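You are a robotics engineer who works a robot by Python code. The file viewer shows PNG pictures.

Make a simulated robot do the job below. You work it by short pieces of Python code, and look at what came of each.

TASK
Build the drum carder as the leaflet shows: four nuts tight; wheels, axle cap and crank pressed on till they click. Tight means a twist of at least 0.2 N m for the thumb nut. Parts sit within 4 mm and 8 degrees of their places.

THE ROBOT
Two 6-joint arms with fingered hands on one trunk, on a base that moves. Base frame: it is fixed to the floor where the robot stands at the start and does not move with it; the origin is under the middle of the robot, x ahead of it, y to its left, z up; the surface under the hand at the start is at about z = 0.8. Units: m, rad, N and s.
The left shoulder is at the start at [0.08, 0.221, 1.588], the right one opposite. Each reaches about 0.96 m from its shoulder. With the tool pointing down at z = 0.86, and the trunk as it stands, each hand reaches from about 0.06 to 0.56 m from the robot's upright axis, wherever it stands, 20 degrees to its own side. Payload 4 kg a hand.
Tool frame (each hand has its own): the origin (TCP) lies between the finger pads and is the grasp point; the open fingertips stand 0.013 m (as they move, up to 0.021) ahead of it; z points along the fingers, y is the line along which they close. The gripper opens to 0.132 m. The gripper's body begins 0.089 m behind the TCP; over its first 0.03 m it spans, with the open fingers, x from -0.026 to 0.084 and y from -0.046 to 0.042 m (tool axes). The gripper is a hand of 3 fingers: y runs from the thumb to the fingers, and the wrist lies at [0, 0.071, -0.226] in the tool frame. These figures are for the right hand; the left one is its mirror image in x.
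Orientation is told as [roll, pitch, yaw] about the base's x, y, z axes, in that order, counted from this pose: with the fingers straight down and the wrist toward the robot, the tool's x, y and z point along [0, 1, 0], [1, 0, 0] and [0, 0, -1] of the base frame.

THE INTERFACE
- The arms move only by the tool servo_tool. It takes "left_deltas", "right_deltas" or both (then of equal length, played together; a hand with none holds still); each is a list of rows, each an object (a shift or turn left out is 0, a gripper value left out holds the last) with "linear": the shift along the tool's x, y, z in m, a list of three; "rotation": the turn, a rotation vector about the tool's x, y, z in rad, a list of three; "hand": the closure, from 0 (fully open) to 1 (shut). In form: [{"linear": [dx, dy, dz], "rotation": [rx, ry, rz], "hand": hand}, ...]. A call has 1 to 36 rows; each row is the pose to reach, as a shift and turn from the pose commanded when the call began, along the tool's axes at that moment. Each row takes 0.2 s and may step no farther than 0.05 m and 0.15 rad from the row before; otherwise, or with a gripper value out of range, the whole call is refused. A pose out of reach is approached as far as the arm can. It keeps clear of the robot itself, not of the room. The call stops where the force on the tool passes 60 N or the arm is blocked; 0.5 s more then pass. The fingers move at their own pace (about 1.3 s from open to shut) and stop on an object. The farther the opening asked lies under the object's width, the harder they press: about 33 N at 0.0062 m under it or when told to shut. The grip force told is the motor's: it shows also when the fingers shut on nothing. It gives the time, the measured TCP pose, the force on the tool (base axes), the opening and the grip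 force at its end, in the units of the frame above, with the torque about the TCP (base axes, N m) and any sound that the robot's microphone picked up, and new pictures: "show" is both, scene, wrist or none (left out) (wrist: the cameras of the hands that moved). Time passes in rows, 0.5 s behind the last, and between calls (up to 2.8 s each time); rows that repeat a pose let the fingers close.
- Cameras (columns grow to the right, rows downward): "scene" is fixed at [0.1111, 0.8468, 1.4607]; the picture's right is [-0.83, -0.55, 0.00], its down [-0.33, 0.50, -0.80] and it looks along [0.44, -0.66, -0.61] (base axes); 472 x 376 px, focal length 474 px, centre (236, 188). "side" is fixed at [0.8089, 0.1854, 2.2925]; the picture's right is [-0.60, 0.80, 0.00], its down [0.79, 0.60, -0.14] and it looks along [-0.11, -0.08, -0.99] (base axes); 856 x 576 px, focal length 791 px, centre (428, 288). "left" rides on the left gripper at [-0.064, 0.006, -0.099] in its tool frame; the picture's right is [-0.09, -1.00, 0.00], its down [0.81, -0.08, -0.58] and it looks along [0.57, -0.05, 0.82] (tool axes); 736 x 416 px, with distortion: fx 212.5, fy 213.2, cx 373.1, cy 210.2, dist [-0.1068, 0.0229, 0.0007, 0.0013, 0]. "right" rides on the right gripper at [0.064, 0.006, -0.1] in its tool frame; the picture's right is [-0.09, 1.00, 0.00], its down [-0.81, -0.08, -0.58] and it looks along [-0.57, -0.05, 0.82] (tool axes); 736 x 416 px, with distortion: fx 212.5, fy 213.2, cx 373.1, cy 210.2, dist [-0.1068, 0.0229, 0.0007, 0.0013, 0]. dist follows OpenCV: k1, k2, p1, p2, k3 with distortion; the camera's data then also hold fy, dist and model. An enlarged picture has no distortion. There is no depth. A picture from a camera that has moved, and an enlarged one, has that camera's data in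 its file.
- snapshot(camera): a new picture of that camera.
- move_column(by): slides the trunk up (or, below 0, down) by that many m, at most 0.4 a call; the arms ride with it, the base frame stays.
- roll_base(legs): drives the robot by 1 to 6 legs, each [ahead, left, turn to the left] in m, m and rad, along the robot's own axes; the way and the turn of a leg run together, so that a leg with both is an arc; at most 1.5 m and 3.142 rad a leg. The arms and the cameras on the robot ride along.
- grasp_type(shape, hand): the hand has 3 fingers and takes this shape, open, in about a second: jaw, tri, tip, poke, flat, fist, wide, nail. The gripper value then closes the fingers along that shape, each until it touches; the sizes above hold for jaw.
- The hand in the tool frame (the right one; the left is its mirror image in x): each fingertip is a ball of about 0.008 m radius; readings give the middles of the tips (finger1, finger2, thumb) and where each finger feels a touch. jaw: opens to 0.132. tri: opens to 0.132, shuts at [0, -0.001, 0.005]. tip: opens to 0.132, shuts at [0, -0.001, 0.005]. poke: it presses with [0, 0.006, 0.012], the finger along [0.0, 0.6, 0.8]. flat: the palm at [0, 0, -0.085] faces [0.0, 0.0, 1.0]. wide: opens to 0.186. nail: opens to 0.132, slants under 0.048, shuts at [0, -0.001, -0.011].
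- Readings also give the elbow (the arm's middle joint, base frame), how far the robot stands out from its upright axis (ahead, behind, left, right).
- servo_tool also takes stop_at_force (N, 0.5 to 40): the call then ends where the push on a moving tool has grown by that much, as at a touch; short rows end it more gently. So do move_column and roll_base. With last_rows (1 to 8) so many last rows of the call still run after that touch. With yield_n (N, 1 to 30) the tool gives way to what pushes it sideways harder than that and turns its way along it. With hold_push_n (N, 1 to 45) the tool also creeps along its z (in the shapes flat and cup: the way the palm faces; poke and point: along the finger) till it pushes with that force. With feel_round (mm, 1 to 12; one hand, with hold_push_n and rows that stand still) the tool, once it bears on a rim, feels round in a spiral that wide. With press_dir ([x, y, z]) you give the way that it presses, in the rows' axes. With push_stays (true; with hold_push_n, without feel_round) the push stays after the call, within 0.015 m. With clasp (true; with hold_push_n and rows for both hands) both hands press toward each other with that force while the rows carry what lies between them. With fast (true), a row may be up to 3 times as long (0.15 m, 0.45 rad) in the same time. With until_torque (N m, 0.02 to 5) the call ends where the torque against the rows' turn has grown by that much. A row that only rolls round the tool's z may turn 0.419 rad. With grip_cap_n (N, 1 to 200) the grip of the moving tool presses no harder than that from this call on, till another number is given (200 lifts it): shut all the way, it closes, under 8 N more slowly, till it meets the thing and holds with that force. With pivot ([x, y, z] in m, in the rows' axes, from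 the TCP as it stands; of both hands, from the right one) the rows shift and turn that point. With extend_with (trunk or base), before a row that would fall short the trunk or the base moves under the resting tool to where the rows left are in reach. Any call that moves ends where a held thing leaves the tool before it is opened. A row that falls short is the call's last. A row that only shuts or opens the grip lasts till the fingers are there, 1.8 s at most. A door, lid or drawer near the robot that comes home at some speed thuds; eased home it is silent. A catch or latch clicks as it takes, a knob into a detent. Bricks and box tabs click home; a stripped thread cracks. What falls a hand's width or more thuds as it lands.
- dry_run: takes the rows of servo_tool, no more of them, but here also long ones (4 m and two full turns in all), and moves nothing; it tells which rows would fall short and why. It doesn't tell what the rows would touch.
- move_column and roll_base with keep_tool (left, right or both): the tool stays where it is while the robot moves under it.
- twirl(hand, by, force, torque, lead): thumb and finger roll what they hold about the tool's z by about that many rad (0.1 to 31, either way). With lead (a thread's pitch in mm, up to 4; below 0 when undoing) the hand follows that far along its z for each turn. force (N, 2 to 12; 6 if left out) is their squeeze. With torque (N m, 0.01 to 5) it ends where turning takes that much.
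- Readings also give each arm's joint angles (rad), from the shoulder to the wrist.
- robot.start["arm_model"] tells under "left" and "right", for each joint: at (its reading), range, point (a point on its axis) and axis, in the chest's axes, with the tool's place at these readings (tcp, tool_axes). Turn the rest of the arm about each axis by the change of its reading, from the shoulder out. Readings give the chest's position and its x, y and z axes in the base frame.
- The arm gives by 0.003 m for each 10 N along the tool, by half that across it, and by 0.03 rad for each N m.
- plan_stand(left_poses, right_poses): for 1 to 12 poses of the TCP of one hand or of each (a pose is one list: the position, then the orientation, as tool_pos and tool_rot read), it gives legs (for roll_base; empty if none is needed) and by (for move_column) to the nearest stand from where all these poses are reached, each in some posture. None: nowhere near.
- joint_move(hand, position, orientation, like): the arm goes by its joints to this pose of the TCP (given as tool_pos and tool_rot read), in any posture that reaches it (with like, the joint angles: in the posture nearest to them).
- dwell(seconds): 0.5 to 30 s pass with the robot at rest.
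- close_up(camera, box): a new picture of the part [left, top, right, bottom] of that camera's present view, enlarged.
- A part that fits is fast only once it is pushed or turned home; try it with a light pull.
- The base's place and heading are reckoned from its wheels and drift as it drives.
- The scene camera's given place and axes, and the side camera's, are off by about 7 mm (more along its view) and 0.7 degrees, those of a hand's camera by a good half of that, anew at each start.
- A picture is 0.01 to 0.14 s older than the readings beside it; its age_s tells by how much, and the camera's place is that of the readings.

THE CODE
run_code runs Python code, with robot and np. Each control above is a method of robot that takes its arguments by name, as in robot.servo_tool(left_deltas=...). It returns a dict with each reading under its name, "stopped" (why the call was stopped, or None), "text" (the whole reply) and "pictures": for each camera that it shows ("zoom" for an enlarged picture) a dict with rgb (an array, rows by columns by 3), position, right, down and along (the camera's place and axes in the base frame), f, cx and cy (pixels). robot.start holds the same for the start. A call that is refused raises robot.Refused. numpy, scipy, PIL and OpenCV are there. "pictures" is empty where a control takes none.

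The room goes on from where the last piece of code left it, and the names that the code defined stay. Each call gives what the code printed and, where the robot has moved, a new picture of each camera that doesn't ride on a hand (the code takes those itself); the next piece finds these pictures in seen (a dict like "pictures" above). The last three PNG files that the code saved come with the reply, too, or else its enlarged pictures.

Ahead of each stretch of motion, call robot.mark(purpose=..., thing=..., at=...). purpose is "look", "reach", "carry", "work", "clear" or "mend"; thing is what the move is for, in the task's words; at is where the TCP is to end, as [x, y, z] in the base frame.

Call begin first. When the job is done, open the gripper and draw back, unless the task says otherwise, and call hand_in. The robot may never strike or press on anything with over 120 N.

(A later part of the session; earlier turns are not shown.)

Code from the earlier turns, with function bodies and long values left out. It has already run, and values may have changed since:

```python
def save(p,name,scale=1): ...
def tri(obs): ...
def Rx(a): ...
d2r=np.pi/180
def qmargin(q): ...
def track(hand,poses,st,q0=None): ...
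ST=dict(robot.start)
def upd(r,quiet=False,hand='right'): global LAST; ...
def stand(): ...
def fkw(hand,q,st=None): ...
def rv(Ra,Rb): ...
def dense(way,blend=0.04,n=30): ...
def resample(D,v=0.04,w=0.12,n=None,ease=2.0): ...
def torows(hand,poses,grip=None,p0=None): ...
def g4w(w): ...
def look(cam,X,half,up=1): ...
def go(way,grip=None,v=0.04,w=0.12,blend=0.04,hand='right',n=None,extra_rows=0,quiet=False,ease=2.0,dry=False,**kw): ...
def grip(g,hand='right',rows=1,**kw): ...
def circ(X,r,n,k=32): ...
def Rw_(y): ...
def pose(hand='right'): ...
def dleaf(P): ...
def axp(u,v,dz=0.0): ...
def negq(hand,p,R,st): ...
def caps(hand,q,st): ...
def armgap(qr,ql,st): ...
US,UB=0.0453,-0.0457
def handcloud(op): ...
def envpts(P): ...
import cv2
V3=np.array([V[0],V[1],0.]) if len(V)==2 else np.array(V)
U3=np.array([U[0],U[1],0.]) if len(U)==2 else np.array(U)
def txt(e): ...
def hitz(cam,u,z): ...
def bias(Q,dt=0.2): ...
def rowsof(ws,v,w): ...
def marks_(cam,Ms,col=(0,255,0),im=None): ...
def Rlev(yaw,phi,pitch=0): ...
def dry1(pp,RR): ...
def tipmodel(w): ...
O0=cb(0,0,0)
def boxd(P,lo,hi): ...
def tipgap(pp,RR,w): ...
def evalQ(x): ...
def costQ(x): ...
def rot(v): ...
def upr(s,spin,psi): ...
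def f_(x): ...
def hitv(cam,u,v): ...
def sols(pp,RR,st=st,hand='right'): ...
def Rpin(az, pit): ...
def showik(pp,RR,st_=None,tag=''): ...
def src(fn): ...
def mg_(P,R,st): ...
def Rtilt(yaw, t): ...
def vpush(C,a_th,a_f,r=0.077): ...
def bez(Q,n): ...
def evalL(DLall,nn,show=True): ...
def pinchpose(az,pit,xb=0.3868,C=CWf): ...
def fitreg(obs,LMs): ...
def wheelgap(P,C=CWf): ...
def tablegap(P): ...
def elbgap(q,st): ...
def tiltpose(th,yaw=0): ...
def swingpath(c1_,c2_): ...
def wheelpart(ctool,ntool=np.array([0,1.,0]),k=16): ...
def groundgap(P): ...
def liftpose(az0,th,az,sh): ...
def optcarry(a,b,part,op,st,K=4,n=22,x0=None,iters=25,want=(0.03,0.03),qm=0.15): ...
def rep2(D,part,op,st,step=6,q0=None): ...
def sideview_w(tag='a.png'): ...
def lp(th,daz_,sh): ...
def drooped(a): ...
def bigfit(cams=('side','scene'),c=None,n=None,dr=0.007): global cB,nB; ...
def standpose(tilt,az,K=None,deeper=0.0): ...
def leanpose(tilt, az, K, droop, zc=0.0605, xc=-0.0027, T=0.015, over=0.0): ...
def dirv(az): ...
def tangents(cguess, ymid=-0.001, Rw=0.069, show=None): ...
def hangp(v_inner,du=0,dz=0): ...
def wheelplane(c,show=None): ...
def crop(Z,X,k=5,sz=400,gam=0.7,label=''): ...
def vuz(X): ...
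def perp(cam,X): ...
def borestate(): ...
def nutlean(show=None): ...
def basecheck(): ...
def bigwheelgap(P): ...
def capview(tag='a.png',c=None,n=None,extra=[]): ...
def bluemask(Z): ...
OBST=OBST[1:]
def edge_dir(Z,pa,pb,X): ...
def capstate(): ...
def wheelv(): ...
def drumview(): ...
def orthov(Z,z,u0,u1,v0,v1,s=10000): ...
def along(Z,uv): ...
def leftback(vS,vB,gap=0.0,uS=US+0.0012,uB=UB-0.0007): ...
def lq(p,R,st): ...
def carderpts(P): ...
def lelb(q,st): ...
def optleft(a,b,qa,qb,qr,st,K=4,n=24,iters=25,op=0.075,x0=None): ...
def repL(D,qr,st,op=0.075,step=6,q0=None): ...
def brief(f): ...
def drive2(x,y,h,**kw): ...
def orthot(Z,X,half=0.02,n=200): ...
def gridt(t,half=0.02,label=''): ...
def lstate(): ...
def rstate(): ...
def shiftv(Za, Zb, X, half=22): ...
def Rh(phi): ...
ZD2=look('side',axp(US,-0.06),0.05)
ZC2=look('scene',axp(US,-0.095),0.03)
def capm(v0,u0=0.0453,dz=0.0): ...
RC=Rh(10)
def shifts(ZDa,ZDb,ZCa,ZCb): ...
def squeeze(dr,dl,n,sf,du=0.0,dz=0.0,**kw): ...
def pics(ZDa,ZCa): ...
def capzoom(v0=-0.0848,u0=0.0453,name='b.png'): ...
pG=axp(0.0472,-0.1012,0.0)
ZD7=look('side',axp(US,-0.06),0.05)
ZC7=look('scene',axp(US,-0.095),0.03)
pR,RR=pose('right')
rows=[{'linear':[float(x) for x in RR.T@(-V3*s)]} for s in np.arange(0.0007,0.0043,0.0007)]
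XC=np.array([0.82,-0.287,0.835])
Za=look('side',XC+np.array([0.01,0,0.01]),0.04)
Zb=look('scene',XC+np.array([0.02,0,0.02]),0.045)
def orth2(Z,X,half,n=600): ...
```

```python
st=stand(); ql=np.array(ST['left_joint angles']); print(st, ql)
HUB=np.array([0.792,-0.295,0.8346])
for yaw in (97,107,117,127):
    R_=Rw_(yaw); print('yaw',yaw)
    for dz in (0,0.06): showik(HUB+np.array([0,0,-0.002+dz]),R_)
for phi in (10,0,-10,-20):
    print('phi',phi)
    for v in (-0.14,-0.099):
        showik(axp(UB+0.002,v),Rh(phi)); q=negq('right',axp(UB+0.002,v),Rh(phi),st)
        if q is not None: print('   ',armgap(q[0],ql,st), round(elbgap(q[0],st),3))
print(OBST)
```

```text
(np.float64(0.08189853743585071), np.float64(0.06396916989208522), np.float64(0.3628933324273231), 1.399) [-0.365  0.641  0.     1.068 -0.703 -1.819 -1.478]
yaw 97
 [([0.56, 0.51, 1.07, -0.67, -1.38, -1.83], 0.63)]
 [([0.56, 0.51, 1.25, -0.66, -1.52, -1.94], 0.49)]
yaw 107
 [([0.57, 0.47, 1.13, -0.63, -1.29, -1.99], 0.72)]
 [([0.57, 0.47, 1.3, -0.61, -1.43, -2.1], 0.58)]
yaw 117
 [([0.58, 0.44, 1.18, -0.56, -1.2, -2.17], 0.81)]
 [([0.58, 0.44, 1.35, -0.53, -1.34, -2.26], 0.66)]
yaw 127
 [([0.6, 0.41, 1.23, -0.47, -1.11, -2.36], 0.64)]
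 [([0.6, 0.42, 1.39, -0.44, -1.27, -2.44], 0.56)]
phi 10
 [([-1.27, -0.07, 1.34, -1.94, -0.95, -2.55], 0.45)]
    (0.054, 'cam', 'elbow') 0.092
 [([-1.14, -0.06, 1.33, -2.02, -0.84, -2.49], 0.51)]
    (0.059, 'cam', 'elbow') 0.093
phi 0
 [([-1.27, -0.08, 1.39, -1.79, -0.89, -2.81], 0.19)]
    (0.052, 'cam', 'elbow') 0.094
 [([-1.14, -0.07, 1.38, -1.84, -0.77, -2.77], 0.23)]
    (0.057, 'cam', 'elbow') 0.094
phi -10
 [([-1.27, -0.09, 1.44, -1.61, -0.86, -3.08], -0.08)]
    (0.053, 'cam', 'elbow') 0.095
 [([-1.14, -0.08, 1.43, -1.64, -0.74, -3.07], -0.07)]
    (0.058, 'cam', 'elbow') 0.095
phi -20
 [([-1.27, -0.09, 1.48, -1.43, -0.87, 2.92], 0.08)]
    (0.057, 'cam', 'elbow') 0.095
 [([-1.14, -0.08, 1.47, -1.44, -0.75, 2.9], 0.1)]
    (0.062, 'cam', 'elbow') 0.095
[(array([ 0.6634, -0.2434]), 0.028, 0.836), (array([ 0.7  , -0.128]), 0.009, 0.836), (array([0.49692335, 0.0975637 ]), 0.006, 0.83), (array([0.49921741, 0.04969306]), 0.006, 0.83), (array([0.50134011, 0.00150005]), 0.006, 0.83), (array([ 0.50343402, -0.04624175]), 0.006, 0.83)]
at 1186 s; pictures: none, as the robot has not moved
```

```python
RK=Rw_(112)@Rx(-2*d2r)
print(RK.round(3))
yc=0.0022   # hub axis in the tool frame when gripped
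pK=np.array([HUB[0],HUB[1],0.8330])-RK@np.array([0,yc,0]); pK[2]=0.8330
A_=(axp(0.044,-0.132,0.002),Rh(10)); B_=(pK+np.array([0,0,0.065]),RK)
nopart=np.array([[0,0,0.014]])
DK,xk=optcarry(A_,B_,nopart,0.035,st,want=(0.035,0.03))
rep2(DK,nopart,0.035,st,step=8)
m,Q=track('right',DK,st,negq('right',*DK[0],st)[0])
print([ (i,)+armgap(Q[i],ql,st) for i in range(0,80,8)])
HC=handcloud(0.035)
print([round(float(carderpts(p+HC@R.T).min()),3) for p,R in DK[::4]])
```

```text
[[-0.927 -0.374 -0.013]
 [-0.375  0.927  0.032]
 [ 0.     0.035 -0.999]]
cost 2.065
margin 0.33
0 [0.437 0.39  0.901] z [1.   0.07 0.  ] y_z -0.17 part 0.101 0.020 hand 0.057 0.024 arm 0.19 elb 0.095 [-1.25  0.19  1.04 -1.98 -0.95 -2.49]
8 [0.484 0.439 0.977] z [ 0.93 -0.13 -0.34] y_z -0.37 part 0.172 0.038 hand 0.141 0.011 arm 0.18 elb 0.130 [-1.17  0.39  1.18 -1.54 -1.03 -2.63]
16 [0.581 0.443 0.991] z [ 0.75 -0.2  -0.63] y_z -0.38 part 0.182 0.048 hand 0.154 0.020 arm 0.14 elb 0.188 [-0.96  0.53  1.18 -1.19 -1.03 -2.67]
24 [0.697 0.395 0.978] z [ 0.55 -0.21 -0.81] y_z -0.35 part 0.166 0.068 hand 0.144 0.006 arm 0.10 elb 0.248 [-0.7   0.61  1.13 -0.94 -1.   -2.64]
32 [0.786 0.313 0.954] z [ 0.38 -0.18 -0.91] y_z -0.31 part 0.142 0.140 hand 0.125 0.068 arm 0.10 elb 0.286 [-0.47  0.64  1.09 -0.78 -0.98 -2.56]
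40 [0.837 0.218 0.928] z [ 0.26 -0.14 -0.96] y_z -0.25 part 0.115 0.182 hand 0.103 0.110 arm 0.10 elb 0.301 [-0.28  0.62  1.08 -0.68 -0.99 -2.47]
48 [0.86  0.118 0.905] z [ 0.17 -0.11 -0.98] y_z -0.19 part 0.061 0.204 hand 0.054 0.143 arm 0.12 elb 0.305 [-0.11  0.58  1.11 -0.64 -1.04 -2.38]
56 [0.863 0.013 0.89 ] z [ 0.1  -0.09 -0.99] y_z -0.13 part 0.046 0.250 hand 0.041 0.194 arm 0.16 elb 0.303 [ 0.05  0.54  1.16 -0.61 -1.13 -2.31]
64 [ 0.85  -0.096  0.887] z [ 0.03 -0.07 -1.  ] y_z -0.07 part 0.045 0.321 hand 0.040 0.263 arm 0.23 elb 0.302 [ 0.22  0.51  1.22 -0.6  -1.24 -2.27]
72 [ 0.823 -0.204  0.891] z [-0.02 -0.03 -1.  ] y_z -0.01 part 0.060 0.403 hand 0.059 0.348 arm 0.28 elb 0.302 [ 0.41  0.49  1.28 -0.57 -1.34 -2.24]
79 [ 0.793 -0.297  0.898] z [-0.01  0.03 -1.  ] y_z 0.03 part 0.067 0.482 hand 0.066 0.430 arm 0.31 elb 0.302 [ 0.59  0.48  1.32 -0.54 -1.41 -2.2 ]
[(0, 0.067, 'cam', 'elbow'), (8, -0.02, 'fore', 'elbow'), (16, -0.112, 'fore', 'elbow'), (24, -0.109, 'fore', 'fore'), (32, -0.106, 'fore', 'fore'), (40, -0.085, 'wrist', 'wrist'), (48, 0.014, 'wrist', 'wrist'), (56, 0.107, 'wrist', 'wrist'), (64, 0.202, 'wrist', 'wrist'), (72, 0.276, 'upper', 'elbow')]
[0.024, 0.012, -0.006, 0.005, 0.019, 0.016, 0.006, 0.04, 0.068, 0.092, 0.11, 0.124, 0.143, 0.17, 0.194, 0.226, 0.263, 0.304, 0.348, 0.393]
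at 1186 s; pictures: none, as the robot has not moved
```

```python
from scipy.interpolate import BSpline
from scipy.optimize import least_squares as lsq
from scipy.spatial.transform import Rotation as Rot
IDX=[0,1,3,4,5,6]
def segseg(p1,q1,p2,q2):
    d1=q1-p1; d2=q2-p2; r=p1-p2; a=d1@d1; e=d2@d2; f_=d2@r
    if a<1e-12 and e<1e-12: return np.linalg.norm(r)
    if a<1e-12: s=0; t=np.clip(f_/e,0,1)
    else:
        c=d1@r
        if e<1e-12: t=0; s=np.clip(-c/a,0,1)
        else:
            b=d1@d2; den=a*e-b*b
            s=np.clip((b*f_-c*e)/den,0,1) if den>1e-12 else 0
            t=(b*s+f_)/e
            if t<0: t=0; s=np.clip(-c/a,0,1)
            elif t>1: t=1; s=np.clip((b-c)/a,0,1)
    return np.linalg.norm(p1+d1*s-p2-d2*t)
def cardgap2(P):
    c=carderpts(P); d=P-O0; v=d@V3; u=d@U3
    for uu,rr_,v0,v1 in ((US,0.009,-0.104,-0.08),(UB,0.022,-0.083,-0.069)):
        q=np.stack([np.hypot(u-uu,P[:,2]-0.8993)-rr_,np.abs(v-(v0+v1)/2)-(v1-v0)/2],1)
        c=np.minimum(c,np.linalg.norm(np.maximum(q,0),axis=1)+np.minimum(q.max(1),0))
    return c
def cylgap(P,c,r_,z0,z1):
    q=np.stack([np.linalg.norm(P[:,:2]-np.array(c),axis=1)-r_,np.abs(P[:,2]-(z0+z1)/2)-(z1-z0)/2],1)
    return np.linalg.norm(np.maximum(q,0),axis=1)+np.minimum(q.max(1),0)
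def roomgap(P,brush=True):
    g=np.minimum(groundgap(P),dleaf(P)); g=np.minimum(g,0.938-0.047*P[:,1]-P[:,0])
    if brush: g=np.minimum(g,cylgap(P,(0.877,-0.285),0.008,0.81,0.935))
    return g
def optR(a,b,part,op,st,ql,via=None,K=5,n=26,want=(0.035,0.028,0.04),qm=0.15,iters=30,qa=None,qb=None,brush=True,wl=1.0):
    qa=negq('right',*a,st)[0] if qa is None else qa; qb=negq('right',*b,st)[0] if qb is None else qb
    kn=np.r_[[0]*3,np.linspace(0,1,K),[1]*3]; nb=K+2
    Bm=lambda t:BSpline.design_matrix(np.clip(t,0,1-1e-9),kn,3).toarray()
    gre=np.array([kn[i+1:i+4].mean() for i in range(nb)])
    if via is None: C0=qa+(qb-qa)*gre[:,None]
    else:
        ts=[0]+[v[0] for v in via]+[1]; qs=np.array([qa]+[v[1] for v in via]+[qb])
        C0=np.stack([np.interp(gre,ts,qs[:,j]) for j in range(7)],1)
    t=np.linspace(0,1,n); B=Bm(t); HC=np.vstack([handcloud(op)[::3],part])
    CL=caps('left',ql,st) if ql is not None else None
    def Qof(x,B):
        C=C0.copy(); C[1:-1][:,IDX]+=x.reshape(K,6); return B@C
    e0=[None,None]
    def gaps(q):
        p,R=fkw('right',q,st); P=p+HC@R.T; c=caps('right',q,st)
        arm=np.vstack([c['fore'][0]+(c['fore'][1]-c['fore'][0])*s for s in (0.3,0.6,1)])
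        ga=min(cardgap2(arm).min(),roomgap(arm,brush).min())-0.07
        gl=min(segseg(c[i][0],c[i][1],CL[j][0],CL[j][1])-c[i][2]-CL[j][2] for i in ('upper','fore','elbow','wrist','hand','cam') for j in ('upper','fore','elbow','wrist','hand')) if CL else 1
        return p,R,np.array([roomgap(P,brush).min(),cardgap2(P).min(),gl,ga,elbgap(q,st),qmargin(q)])
    W=np.array([want[0],want[1],want[2],0.04,0.05,qm])
    ga_=np.minimum(gaps(qa)[2],W); gb_=np.minimum(gaps(qb)[2],W)
    def terms(x):
        Q=Qof(x,B); r=[]; Ps=[]; Rs=[]
        for i,q in enumerate(Q):
            p,R,g=gaps(q); Ps.append(p); Rs.append(R)
            w=np.minimum(W,np.minimum(ga_+(W-ga_)*min(1,t[i]/0.12),gb_+(W-gb_)*min(1,(1-t[i])/0.12)))
            r+=list(np.maximum(w-g,0)*np.array([60,60,60,60,60,6]))+[max(0.35-abs(q[5]),0)*5]
        Ps=np.array(Ps)
        r+=list((np.diff(Ps,axis=0)*np.sqrt(n)*2.0*wl).ravel())+list((np.diff(Q,axis=0)[:,IDX]*np.sqrt(n)*0.35).ravel())
        r+=list((np.diff(Ps,2,axis=0)*n**1.5*0.3).ravel())
        r+=[np.linalg.norm(rv(Rs[i],Rs[i+1]))*np.sqrt(n)*0.35 for i in range(n-1)]
        return np.array(r)
    s=lsq(terms,np.zeros(K*6),max_nfev=iters,x_scale=0.1)
    Q=Qof(s.x,Bm(np.linspace(0,1,80))); D=[fkw('right',q,st) for q in Q]
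    ea=a[0]-D[0][0]; eb=b[0]-D[-1][0]; ra=rv(D[0][1],a[1]); rb=rv(D[-1][1],b[1])
    D=[(p+ea*(1-u_)+eb*u_,R@Rot.from_rotvec(ra*(1-u_)+rb*u_).as_matrix()) for (p,R),u_ in zip(D,np.linspace(0,1,80))]
    print('cost',round(s.cost,3))
    for i in list(range(0,80,6))+[79]:
        p,R,g=gaps(Q[i]); print(i,D[i][0].round(3),'z',D[i][1][:,2].round(2),'room,card,left,arm,elb,qm',g.round(3),Q[i][IDX].round(2))
    return D,Q
brief(rv)
import time; t0=time.time()
qv=negq('right',np.array([0.46,0.13,0.93]),Rot.from_rotvec([0,25*d2r,0]).as_matrix()@Rh(15),st); print(qv)
DK,QK=optR(A_,B_,nopart,0.035,st,ql,via=[(0.4,qv[0])],iters=22); print(time.time()-t0)
```

```text
rv (Ra, Rb) 
   Rot .from_matrix + NULL|self Ra .T Rb @ call1 .as_rotvec + NULL|self call0 return_value
(array([-1.09392975, -0.59564437,  0.        ,  2.09638283, -1.41148091,
       -0.70656245, -2.72057872]), np.float64(0.28139127825964616), np.float64(0.4246733039966201))
cost 2.777
0 [0.437 0.39  0.901] z [1.   0.07 0.  ] room,card,left,arm,elb,qm [0.056 0.012 0.067 0.109 0.095 0.509] [-1.25  0.19  1.04 -1.98 -0.95 -2.49]
6 [0.43  0.331 0.902] z [ 1.   -0.01 -0.04] room,card,left,arm,elb,qm [0.065 0.028 0.048 0.124 0.085 0.536] [-1.29  0.07  1.2  -1.92 -1.07 -2.47]
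12 [0.426 0.272 0.904] z [ 0.99 -0.1  -0.12] room,card,left,arm,elb,qm [0.065 0.032 0.047 0.14  0.089 0.54 ] [-1.33 -0.04  1.36 -1.83 -1.2  -2.44]
18 [0.431 0.216 0.904] z [ 0.96 -0.2  -0.22] room,card,left,arm,elb,qm [0.066 0.048 0.064 0.149 0.101 0.537] [-1.33 -0.13  1.51 -1.74 -1.32 -2.41]
24 [0.449 0.163 0.905] z [ 0.9  -0.31 -0.31] room,card,left,arm,elb,qm [0.055 0.031 0.083 0.145 0.113 0.594] [-1.27 -0.2   1.63 -1.67 -1.4  -2.38]
30 [0.475 0.114 0.906] z [ 0.81 -0.43 -0.39] room,card,left,arm,elb,qm [0.046 0.024 0.072 0.133 0.116 0.558] [-1.15 -0.25  1.72 -1.62 -1.45 -2.33]
36 [0.506 0.067 0.906] z [ 0.69 -0.54 -0.47] room,card,left,arm,elb,qm [0.039 0.052 0.052 0.122 0.109 0.536] [-0.98 -0.26  1.78 -1.56 -1.47 -2.3 ]
42 [0.541 0.022 0.904] z [ 0.53 -0.63 -0.57] room,card,left,arm,elb,qm [0.045 0.052 0.045 0.09  0.095 0.531] [-0.75 -0.23  1.82 -1.47 -1.48 -2.28]
48 [ 0.58  -0.025  0.901] z [ 0.34 -0.66 -0.67] room,card,left,arm,elb,qm [0.047 0.095 0.072 0.05  0.087 0.537] [-0.5  -0.17  1.83 -1.36 -1.47 -2.28]
54 [ 0.622 -0.076  0.899] z [ 0.16 -0.61 -0.77] room,card,left,arm,elb,qm [0.037 0.156 0.099 0.077 0.102 0.546] [-0.24 -0.08  1.81 -1.23 -1.46 -2.29]
60 [ 0.665 -0.129  0.898] z [ 0.04 -0.51 -0.86] room,card,left,arm,elb,qm [0.042 0.224 0.141 0.143 0.14  0.551] [ 0.    0.04  1.76 -1.08 -1.46 -2.29]
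66 [ 0.707 -0.183  0.897] z [-0.03 -0.36 -0.93] room,card,left,arm,elb,qm [0.04  0.293 0.2   0.163 0.19  0.553] [ 0.22  0.17  1.66 -0.92 -1.45 -2.28]
72 [ 0.748 -0.235  0.897] z [-0.05 -0.19 -0.98] room,card,left,arm,elb,qm [0.054 0.353 0.266 0.15  0.243 0.562] [ 0.4   0.31  1.53 -0.75 -1.45 -2.26]
78 [ 0.787 -0.288  0.898] z [-0.02 -0.   -1.  ] room,card,left,arm,elb,qm [0.059 0.42  0.289 0.114 0.294 0.593] [ 0.57  0.45  1.35 -0.57 -1.41 -2.21]
79 [ 0.793 -0.297  0.898] z [-0.01  0.03 -1.  ] room,card,left,arm,elb,qm [0.058 0.432 0.289 0.11  0.302 0.602] [ 0.59  0.48  1.32 -0.54 -1.41 -2.2 ]
116.66372442245483
at 1186 s; pictures: none, as the robot has not moved
```

```python
pR,RR=pose('right')
robot.mark(purpose='clear',thing='axle cap',at=[float(x) for x in A_[0]])
rows=[{'linear':[float(x) for x in RR.T@(V3*s)]} for s in (0.001,0.002,0.0028,0.0028)]
rows+=[dict(rows[-1],hand=float(g4w(0.03)))]
upd(robot.servo_tool(right_deltas=rows)); rstate()
ZD9,ZC9=pics(ZD2,ZC2)
pR,RR=pose('right')
pre=dense([(pR,RR),(pR-V3*0.022,RR),DK[3]],0.012)
Dfull=pre+DK[4:]
P_=resample(Dfull,0.042,0.125,None,2.0); print(len(P_))
TM=tipmodel(0.03)
print([round(float((cardgap2(p+TM[:,:3]@R.T)-TM[:,3]).min()),4) for p,R in Dfull[:len(pre)+12:4]])
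print([round(float((cardgap2(p+TM[:,:3]@R.T)-TM[:,3]).min()),4) for p,R in P_[:8]])
print([vuz(p).round(3) for p,R in P_[:5]])
print(robot.dry_run(right_deltas=torows('right',P_,float(g4w(0.033))))['text'][:300])
```

```text
t 1187.7 stopped None | pos [0.4649 0.3948 0.8998] rpy [ 89.87  10.02 -86.13] F [-0.3, 1.0, 0.6] T [-0.04, 0.01, 0.01] w 0.0305 gf 0.1 q [-1.185, 0.227, 0.0, 0.99, -2.035, -0.901, -2.442]
   > right joints allow a turn about the tool's z of: [0.698, -0.349]
  R tcp [-0.104   0.0468  0.8998] F(v,u,z) [-0.2  1.   0.6] T [-0.04  0.01  0.01] w 0.0305 
   {'drum end': (-1.2, 0.79), 'wheel rim': (-1.2, 0.93), 'nutNL': (0.9, 0.97), 'cap': (0.6, 0.88), 'wheel(scene)': (-0.2, 0.93)}
27
[0.005, 0.0066, 0.0077, 0.0077, 0.0077, 0.0079, 0.0082, 0.0087, 0.0098, 0.0113, 0.0121, 0.0119, 0.0116, 0.0115, 0.0115, 0.0119, 0.0127, 0.0136, 0.0145, 0.0154, 0.0163, 0.0172, 0.0198, 0.0378, 0.0339]
[0.0085, 0.0142, 0.0305, 0.0354, 0.0389, 0.0496, 0.0395, 0.0303]
[array([-0.114,  0.047,  0.9  ]), array([-0.133,  0.027,  0.901]), array([-0.143, -0.013,  0.902]), array([-0.15 , -0.053,  0.903]), array([-0.152, -0.093,  0.904])]
every row is in reach
right fingertips at the last pose, as now bent (base frame): [[0.772, -0.289, 0.895], [0.794, -0.28, 0.895], [0.8, -0.327, 0.894]]
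at 1188 s; pictures: scene, side, a.png
```

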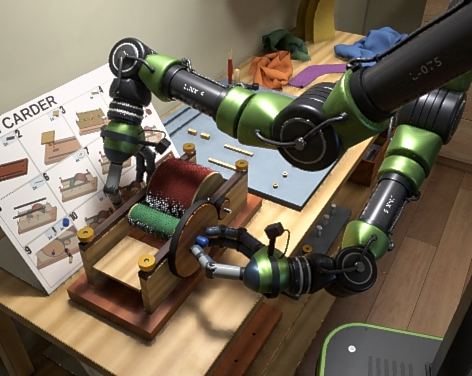

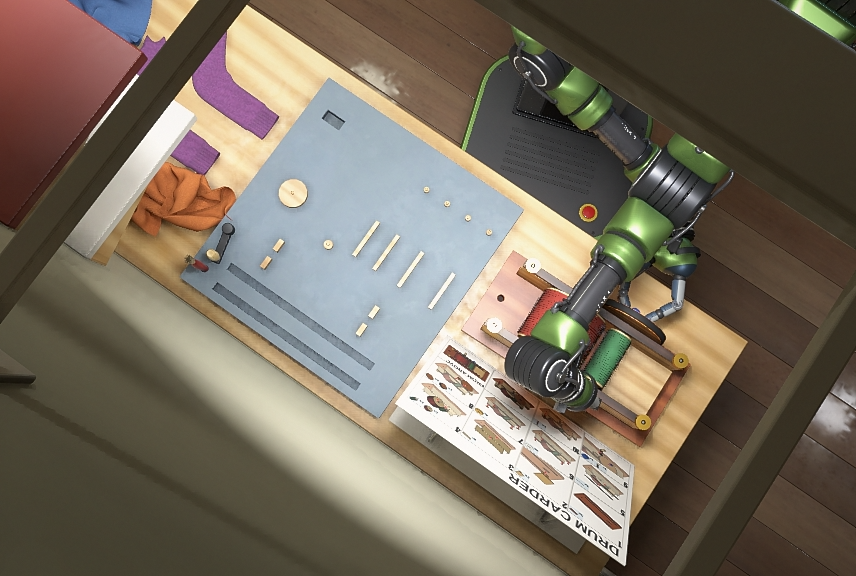

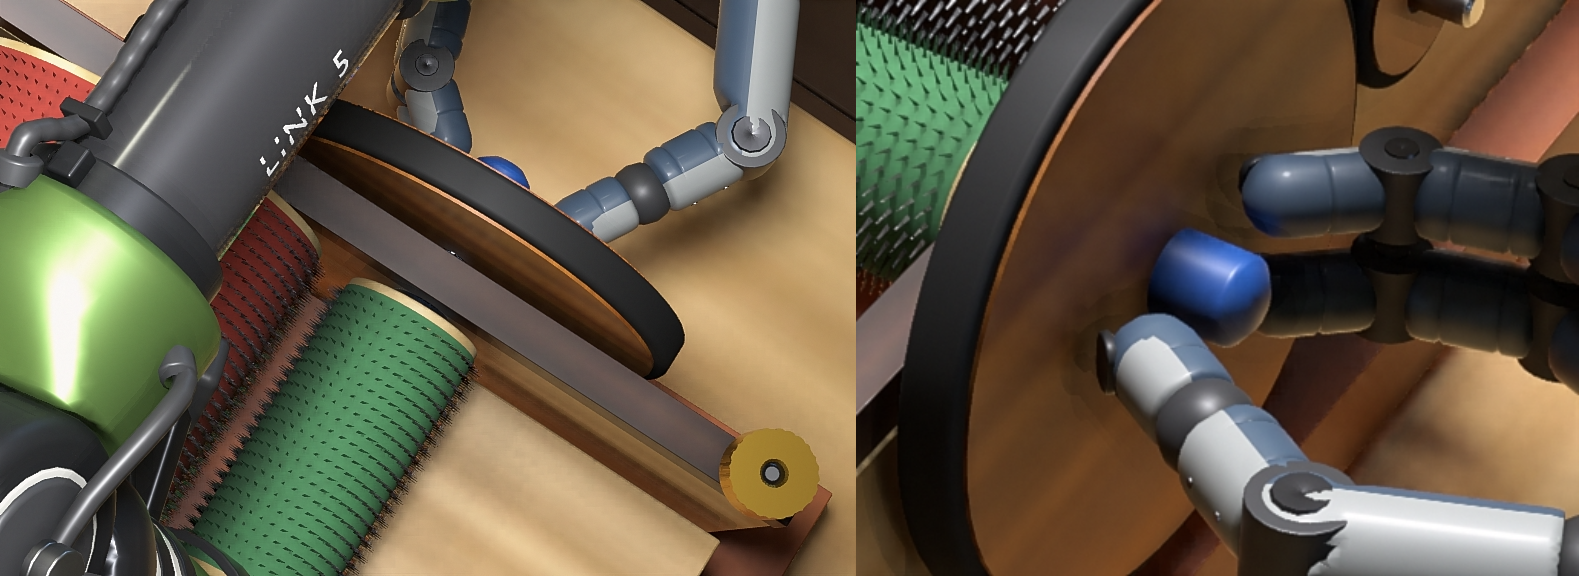

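```python
robot.mark(purpose='reach',thing='crank',at=[float(x) for x in pK])
pre=dense([(pR,RR),(pR-V3*0.034,RR),DK[4]],0.012)
Dfull=pre+DK[5:]
head=[(pR-V3*0.008,RR),(pR-V3*0.021,RR)]
i0=min(range(len(pre)),key=lambda i:np.linalg.norm(pre[i][0]-head[-1][0]))
P_=head+resample(Dfull[i0:],0.042,0.125,None,2.0); print(len(P_),[vuz(p).round(3) for p,R in P_[:6]])
TM=tipmodel(0.033); print([round(float((cardgap2(p+TM[:,:3]@R.T)-TM[:,3]).min()),4) for p,R in P_[:10]])
upd(robot.servo_tool(right_deltas=torows('right',P_,float(g4w(0.034))))); rstate(); lstate()
ZK=look('right',HUB+np.array([0.02,0.005,0]),0.05)
save(marks_(ZK,[circ(HUB,0.0108,np.array([0,0,1.]),32),circ(HUB-np.array([0,0,0.0174]),0.0108,np.array([0,0,1.]),32)]),'a.png',1.8)
```

```text
29 [array([-0.112,  0.047,  0.9  ]), array([-0.125,  0.047,  0.9  ]), array([-0.135,  0.044,  0.9  ]), array([-0.139,  0.015,  0.901]), array([-0.145, -0.024,  0.902]), array([-0.151, -0.064,  0.903])]
[0.0093, 0.0154, 0.0203, 0.0193, 0.0349, 0.0341, 0.0436, 0.0469, 0.0356, 0.0312]
t 1195.0 stopped None | pos [ 0.7959 -0.293   0.8982] rpy [ 6.0000e-02 -2.1600e+00  1.1234e+02] F [-0.2, -0.3, -0.2] T [0.03, -0.01, -0.01] w 0.0357 gf 0.2 q [0.571, 0.483, 0.0, 1.323, -0.539, -1.412, -2.196]
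   > right joints allow a turn about the tool's z of: [1.222, -0.698]
  R tcp [ 0.1766 -0.6629  0.8982] F(v,u,z) [-0.2 -0.3 -0.2] T [ 0.03 -0.01 -0.01] w 0.0357 
  L thumb [0.085  0.0437 0.8998] finger [ 0.0871 -0.0492  0.8981] F(v,u,z) [-0.1  0.1  0.3] T(v,u,z) [-0.01  0.    0.05]
at 1195 s; pictures: scene, side, a.png
```

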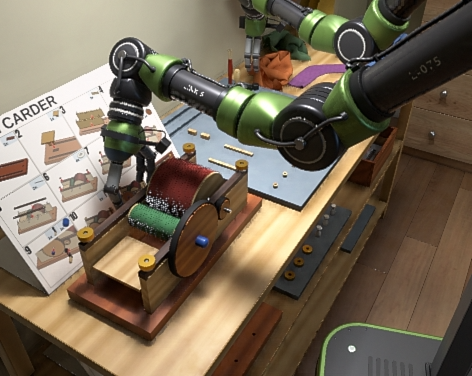

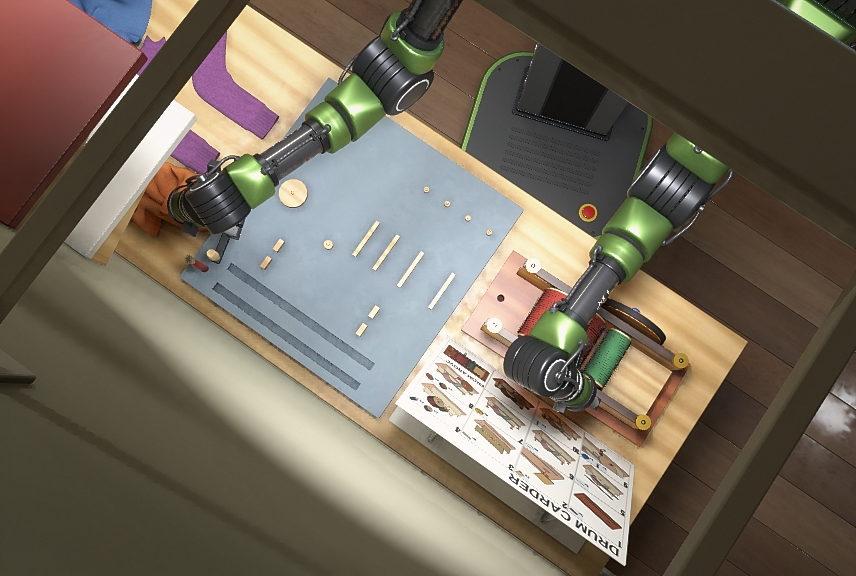

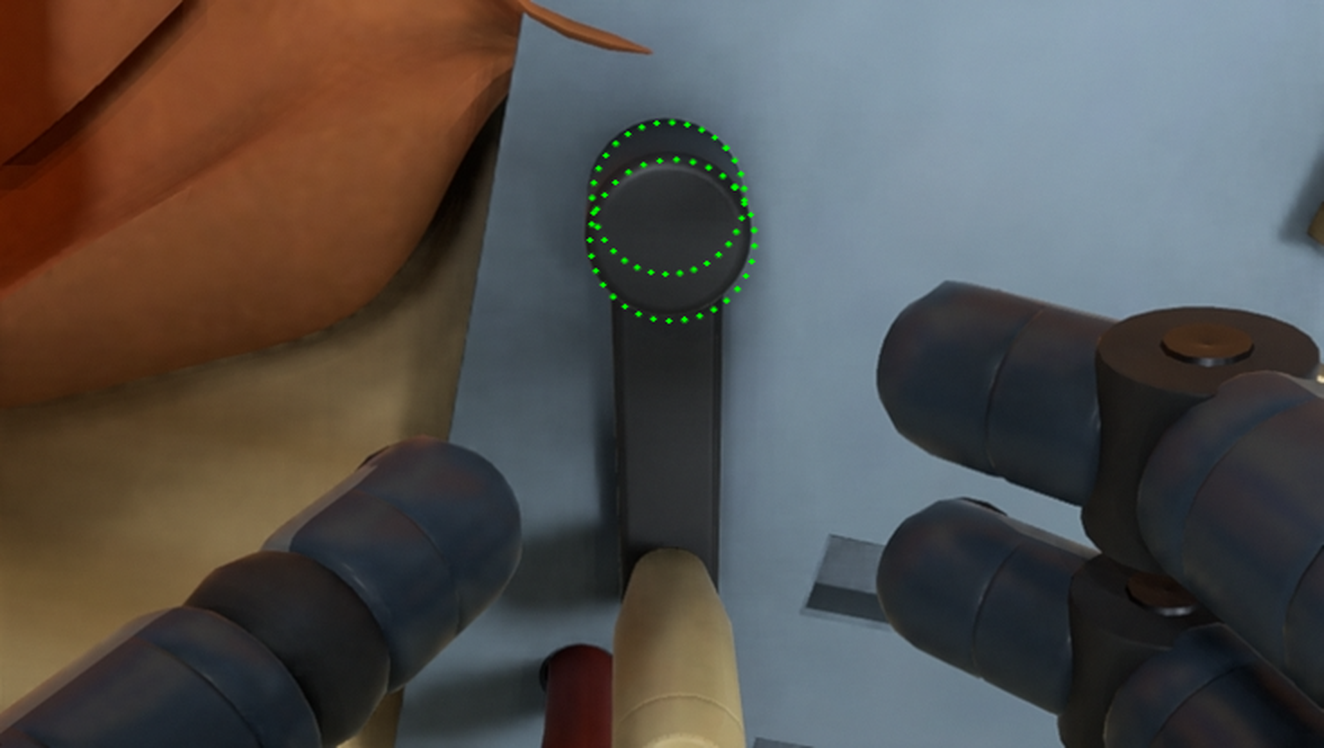

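```python
pK=np.array([HUB[0]-0.0003,HUB[1]-0.0003,0.8330])-RK@np.array([0,yc,0]); pK[2]=0.8330
go([(pK+np.array([0,0,0.03]),RK),(pK+np.array([0,0,0.004]),RK)],grip=float(g4w(0.032)),v=0.018,w=0.05,blend=0.02)
pR,RR=pose('right'); print('err',((pR-pK)*1e3).round(1)); print(ST['right_fingertips'])
ZK=look('right',HUB+np.array([0.005,0.002,0]),0.028)
save(marks_(ZK,[circ(HUB,0.0108,np.array([0,0,1.]),32),circ(HUB-np.array([0,0,0.0174]),0.0108,np.array([0,0,1.]),32)]),'a.png',1.8)
```

```text
t 1196.7 stopped None | pos [ 0.7931 -0.2978  0.8375] rpy [  0.12  -2.07 111.81] F [-0.2, 0.3, -0.5] T [0.01, -0.06, 0.01] w 0.0302 gf 0.1 q [0.579, 0.471, 0.0, 1.168, -0.559, -1.269, -2.107]
   > right joints allow a turn about the tool's z of: [1.396, -0.698]
err [ 0.6 -0.5  4.5]
[[0.0122, 0.0245, 0.0062], [-0.0119, 0.0237, 0.0049], [-0.0001, -0.0248, 0.0046]]
at 1197 s; pictures: scene, side, a.png
```

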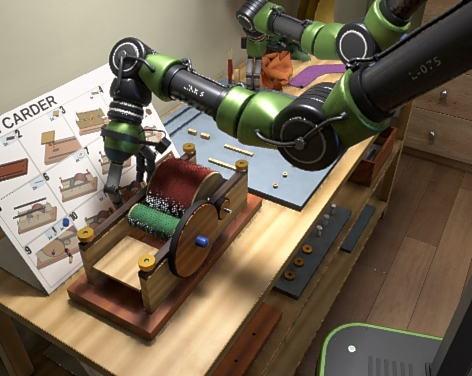

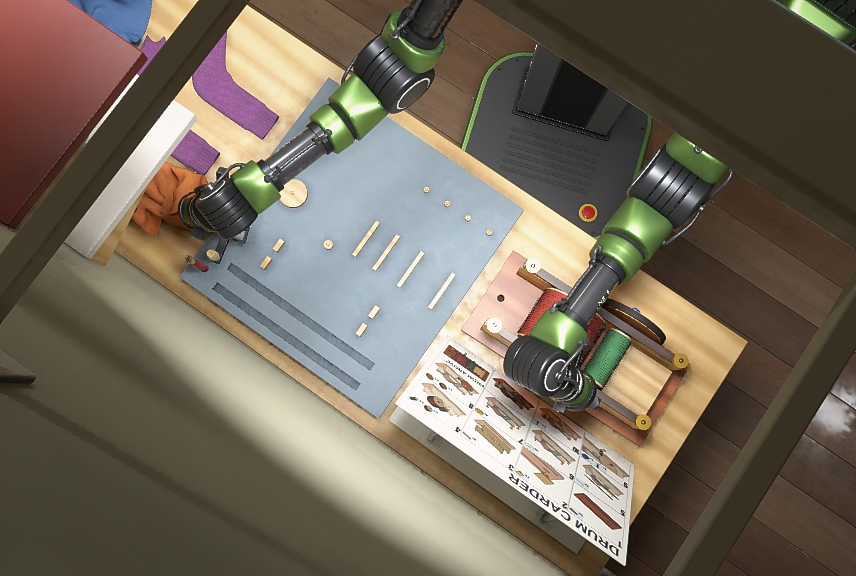

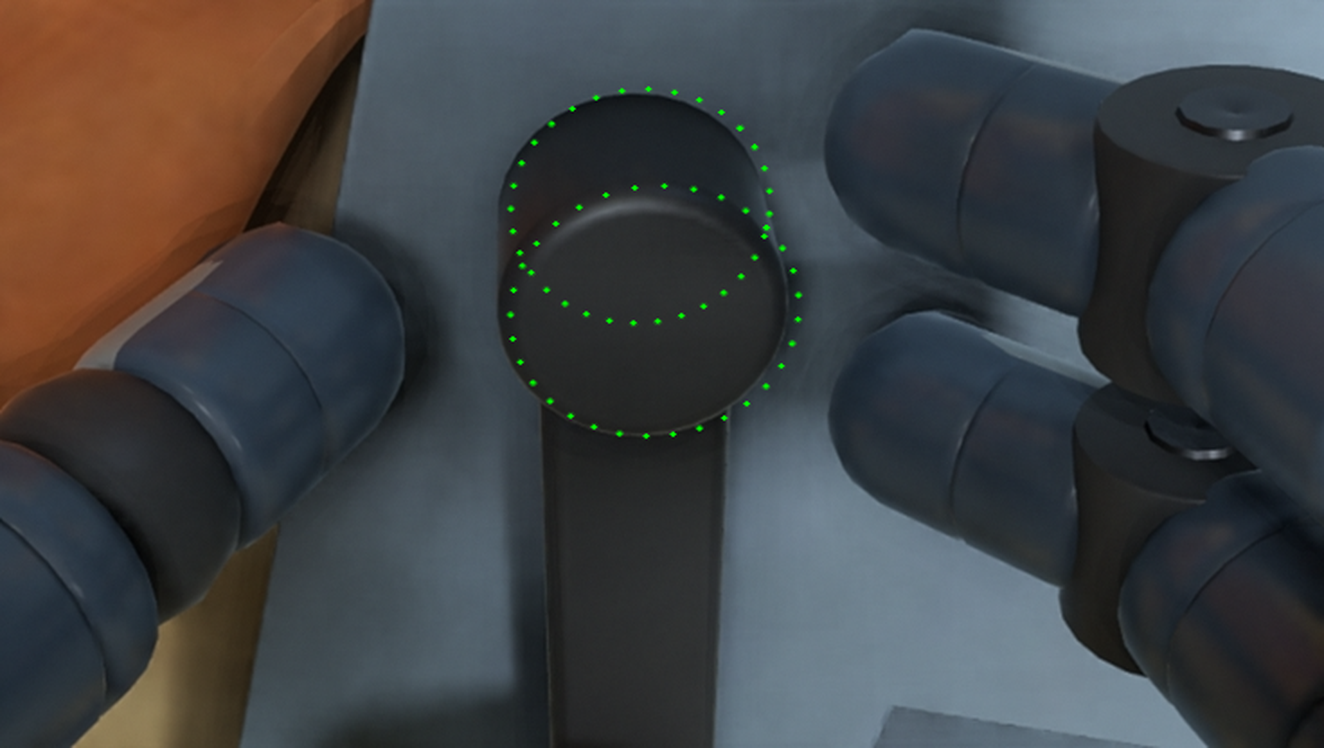

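```python
HUB2=HUB+RK@np.array([-0.0002,-0.0009,0]); HUB2[2]=HUB[2]
pK=HUB2-RK@np.array([0,yc,0]); pK[2]=0.8328
rows=torows('right',[(pR+(pK-pR)*s,RK) for s in (0.35,0.65,0.85,1,1)],[float(g4w(w_)) for w_ in (0.032,0.032,0.028,0.025,0.025)])
upd(robot.servo_tool(right_deltas=rows,stop_at_force=2.5)); pR,RR=pose('right'); print('err',((pR-pK)*1e3).round(1))
if ST['stopped'] is None:
    grip(1.0,rows=1,grip_cap_n=6)
ZK=look('right',HUB+np.array([0.005,0.002,0]),0.028)
save(marks_(ZK,[circ(HUB2,0.0108,np.array([0,0,1.]),32),circ(HUB2-np.array([0,0,0.0174]),0.0108,np.array([0,0,1.]),32)]),'a.png',1.8)
```

```text
t 1198.8 stopped None | pos [ 0.7925 -0.2976  0.8327] rpy [  0.18  -2.16 111.97] F [0.2, -0.1, 0.0] T [0.0, -0.03, 0.0] w 0.0245 gf 0.0 q [0.579, 0.475, 0.0, 1.148, -0.562, -1.255, -2.098]
   > right_touch: [-, -, [-0.0014, -0.0222, 0.0136]]
   > right joints allow a turn about the tool's z of: [1.222, -0.698]
err [-0.9  0.2 -0.1]
t 1199.9 stopped None | pos [ 0.7926 -0.2979  0.8328] rpy [  0.17  -2.15 111.98] F [-0.6, 0.0, 0.9] T [0.01, 0.02, 0.0] w 0.0134 gf 6.0 q [0.579, 0.475, 0.0, 1.148, -0.562, -1.255, -2.098]
   > right_touch: [[0.0092, 0.0105, 0.0051], [-0.011, 0.0082, 0.0064], [0.0004, -0.0107, 0.006]]
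   > right joints allow a turn about the tool's z of: [1.222, -0.698]
   tips [[0.0113, 0.0156, 0.006], [-0.0119, 0.0136, 0.0049], [0.0001, -0.0162, 0.0039]]
at 1200 s; pictures: scene, side, a.png
```

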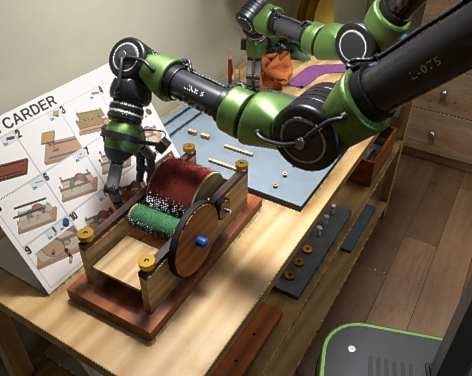

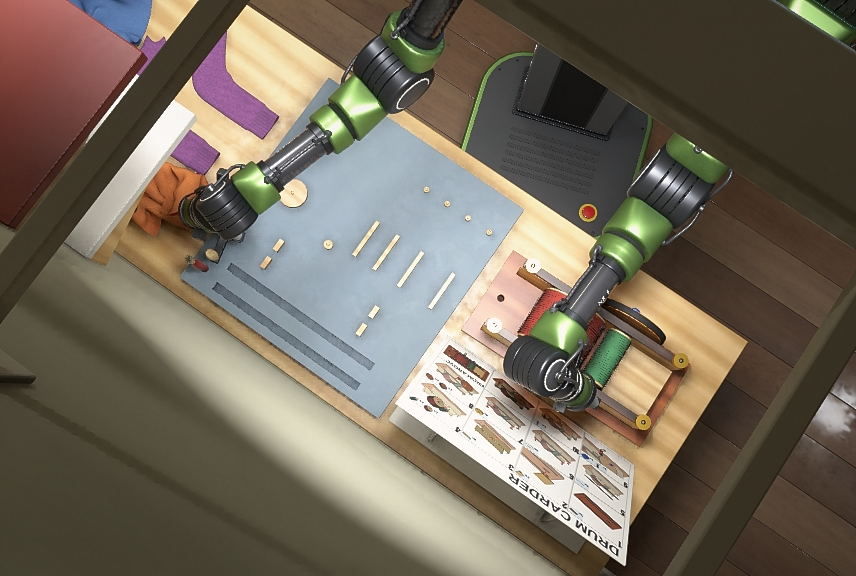

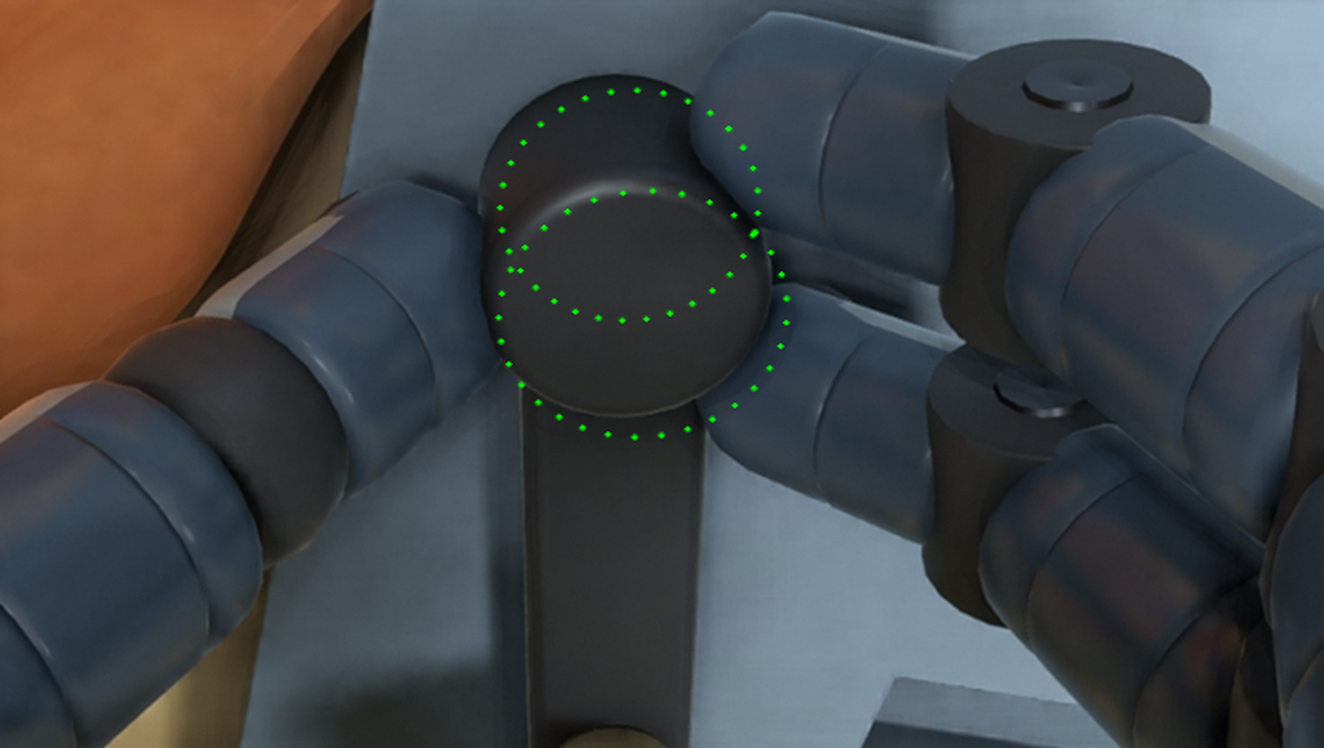

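```python
pR,RR=pose('right')
Htop=hitz(ZK,np.array([627,292])/1.8,0.8346); print(Htop)
armdir=np.array([np.cos(17.6*d2r),np.sin(17.6*d2r),0])
hubT=RR.T@(Htop-pR); hubN=RR.T@np.array([0,0,-1.]); hubA=RR.T@armdir; print(hubT,hubN,hubA)
def crankmarks(p,R,T=None,N=None,A=None):
    T=hubT if T is None else T; N=hubN if N is None else N; A=hubA if A is None else A
    t=p+R@T; n=R@N; a=R@A; s=np.cross(n,a); b=t+n*0.0174
    arm=[b-n*0.008+a*l+s*w_ for l in np.linspace(0.01,0.065,12) for w_ in (-0.0072,0.0072)]
    return [circ(t,0.0108,n,32),circ(b,0.0108,n,32),arm,circ(b+a*0.0585-n*0.056,0.0063,n,20)]
def crankview(name='a.png',**kw):
    p,R=pose('right'); Z=look('right',p+R@np.array([-0.025,0,0.0]),0.05)
    im=marks_(Z,crankmarks(p,R,**kw)); save(np.clip(255*(im/255.)**0.7,0,255).astype(np.uint8),name,1.8); return Z
ZK0=crankview('b.png')
robot.mark(purpose='carry',thing='crank',at=[float(x) for x in axp(UB+0.001,-0.1)])
go([(pR+np.array([0,0,0.045]),RR)],v=0.012,w=0.05)
ZK1=crankview('a.png'); print(ST['right_fingertips'])
```

```text
[ 0.79054387 -0.29761104  0.8346    ]
[ 0.00178409  0.00114342 -0.00178826] [-0.00300855 -0.03747845  0.99929291] [-0.99707301 -0.07623039 -0.00586088]
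t 1201.6 stopped None | pos [ 0.7929 -0.2978  0.8779] rpy [ 8.0000e-02 -2.0600e+00  1.1195e+02] F [0.2, 0.4, 0.4] T [-0.01, 0.04, 0.02] w 0.0135 gf 5.8 q [0.579, 0.473, 0.0, 1.283, -0.543, -1.368, -2.169]
   > right_touch: [[0.0088, 0.0101, 0.0053], [-0.0085, 0.0081, 0.0074], [0.0022, -0.0099, 0.004]]
   > right joints allow a turn about the tool's z of: [1.92, -0.698]
[[0.0113, 0.0156, 0.006], [-0.0119, 0.0136, 0.0049], [0.0001, -0.0162, 0.0039]]
at 1202 s; pictures: scene, side, b.png, a.png
```

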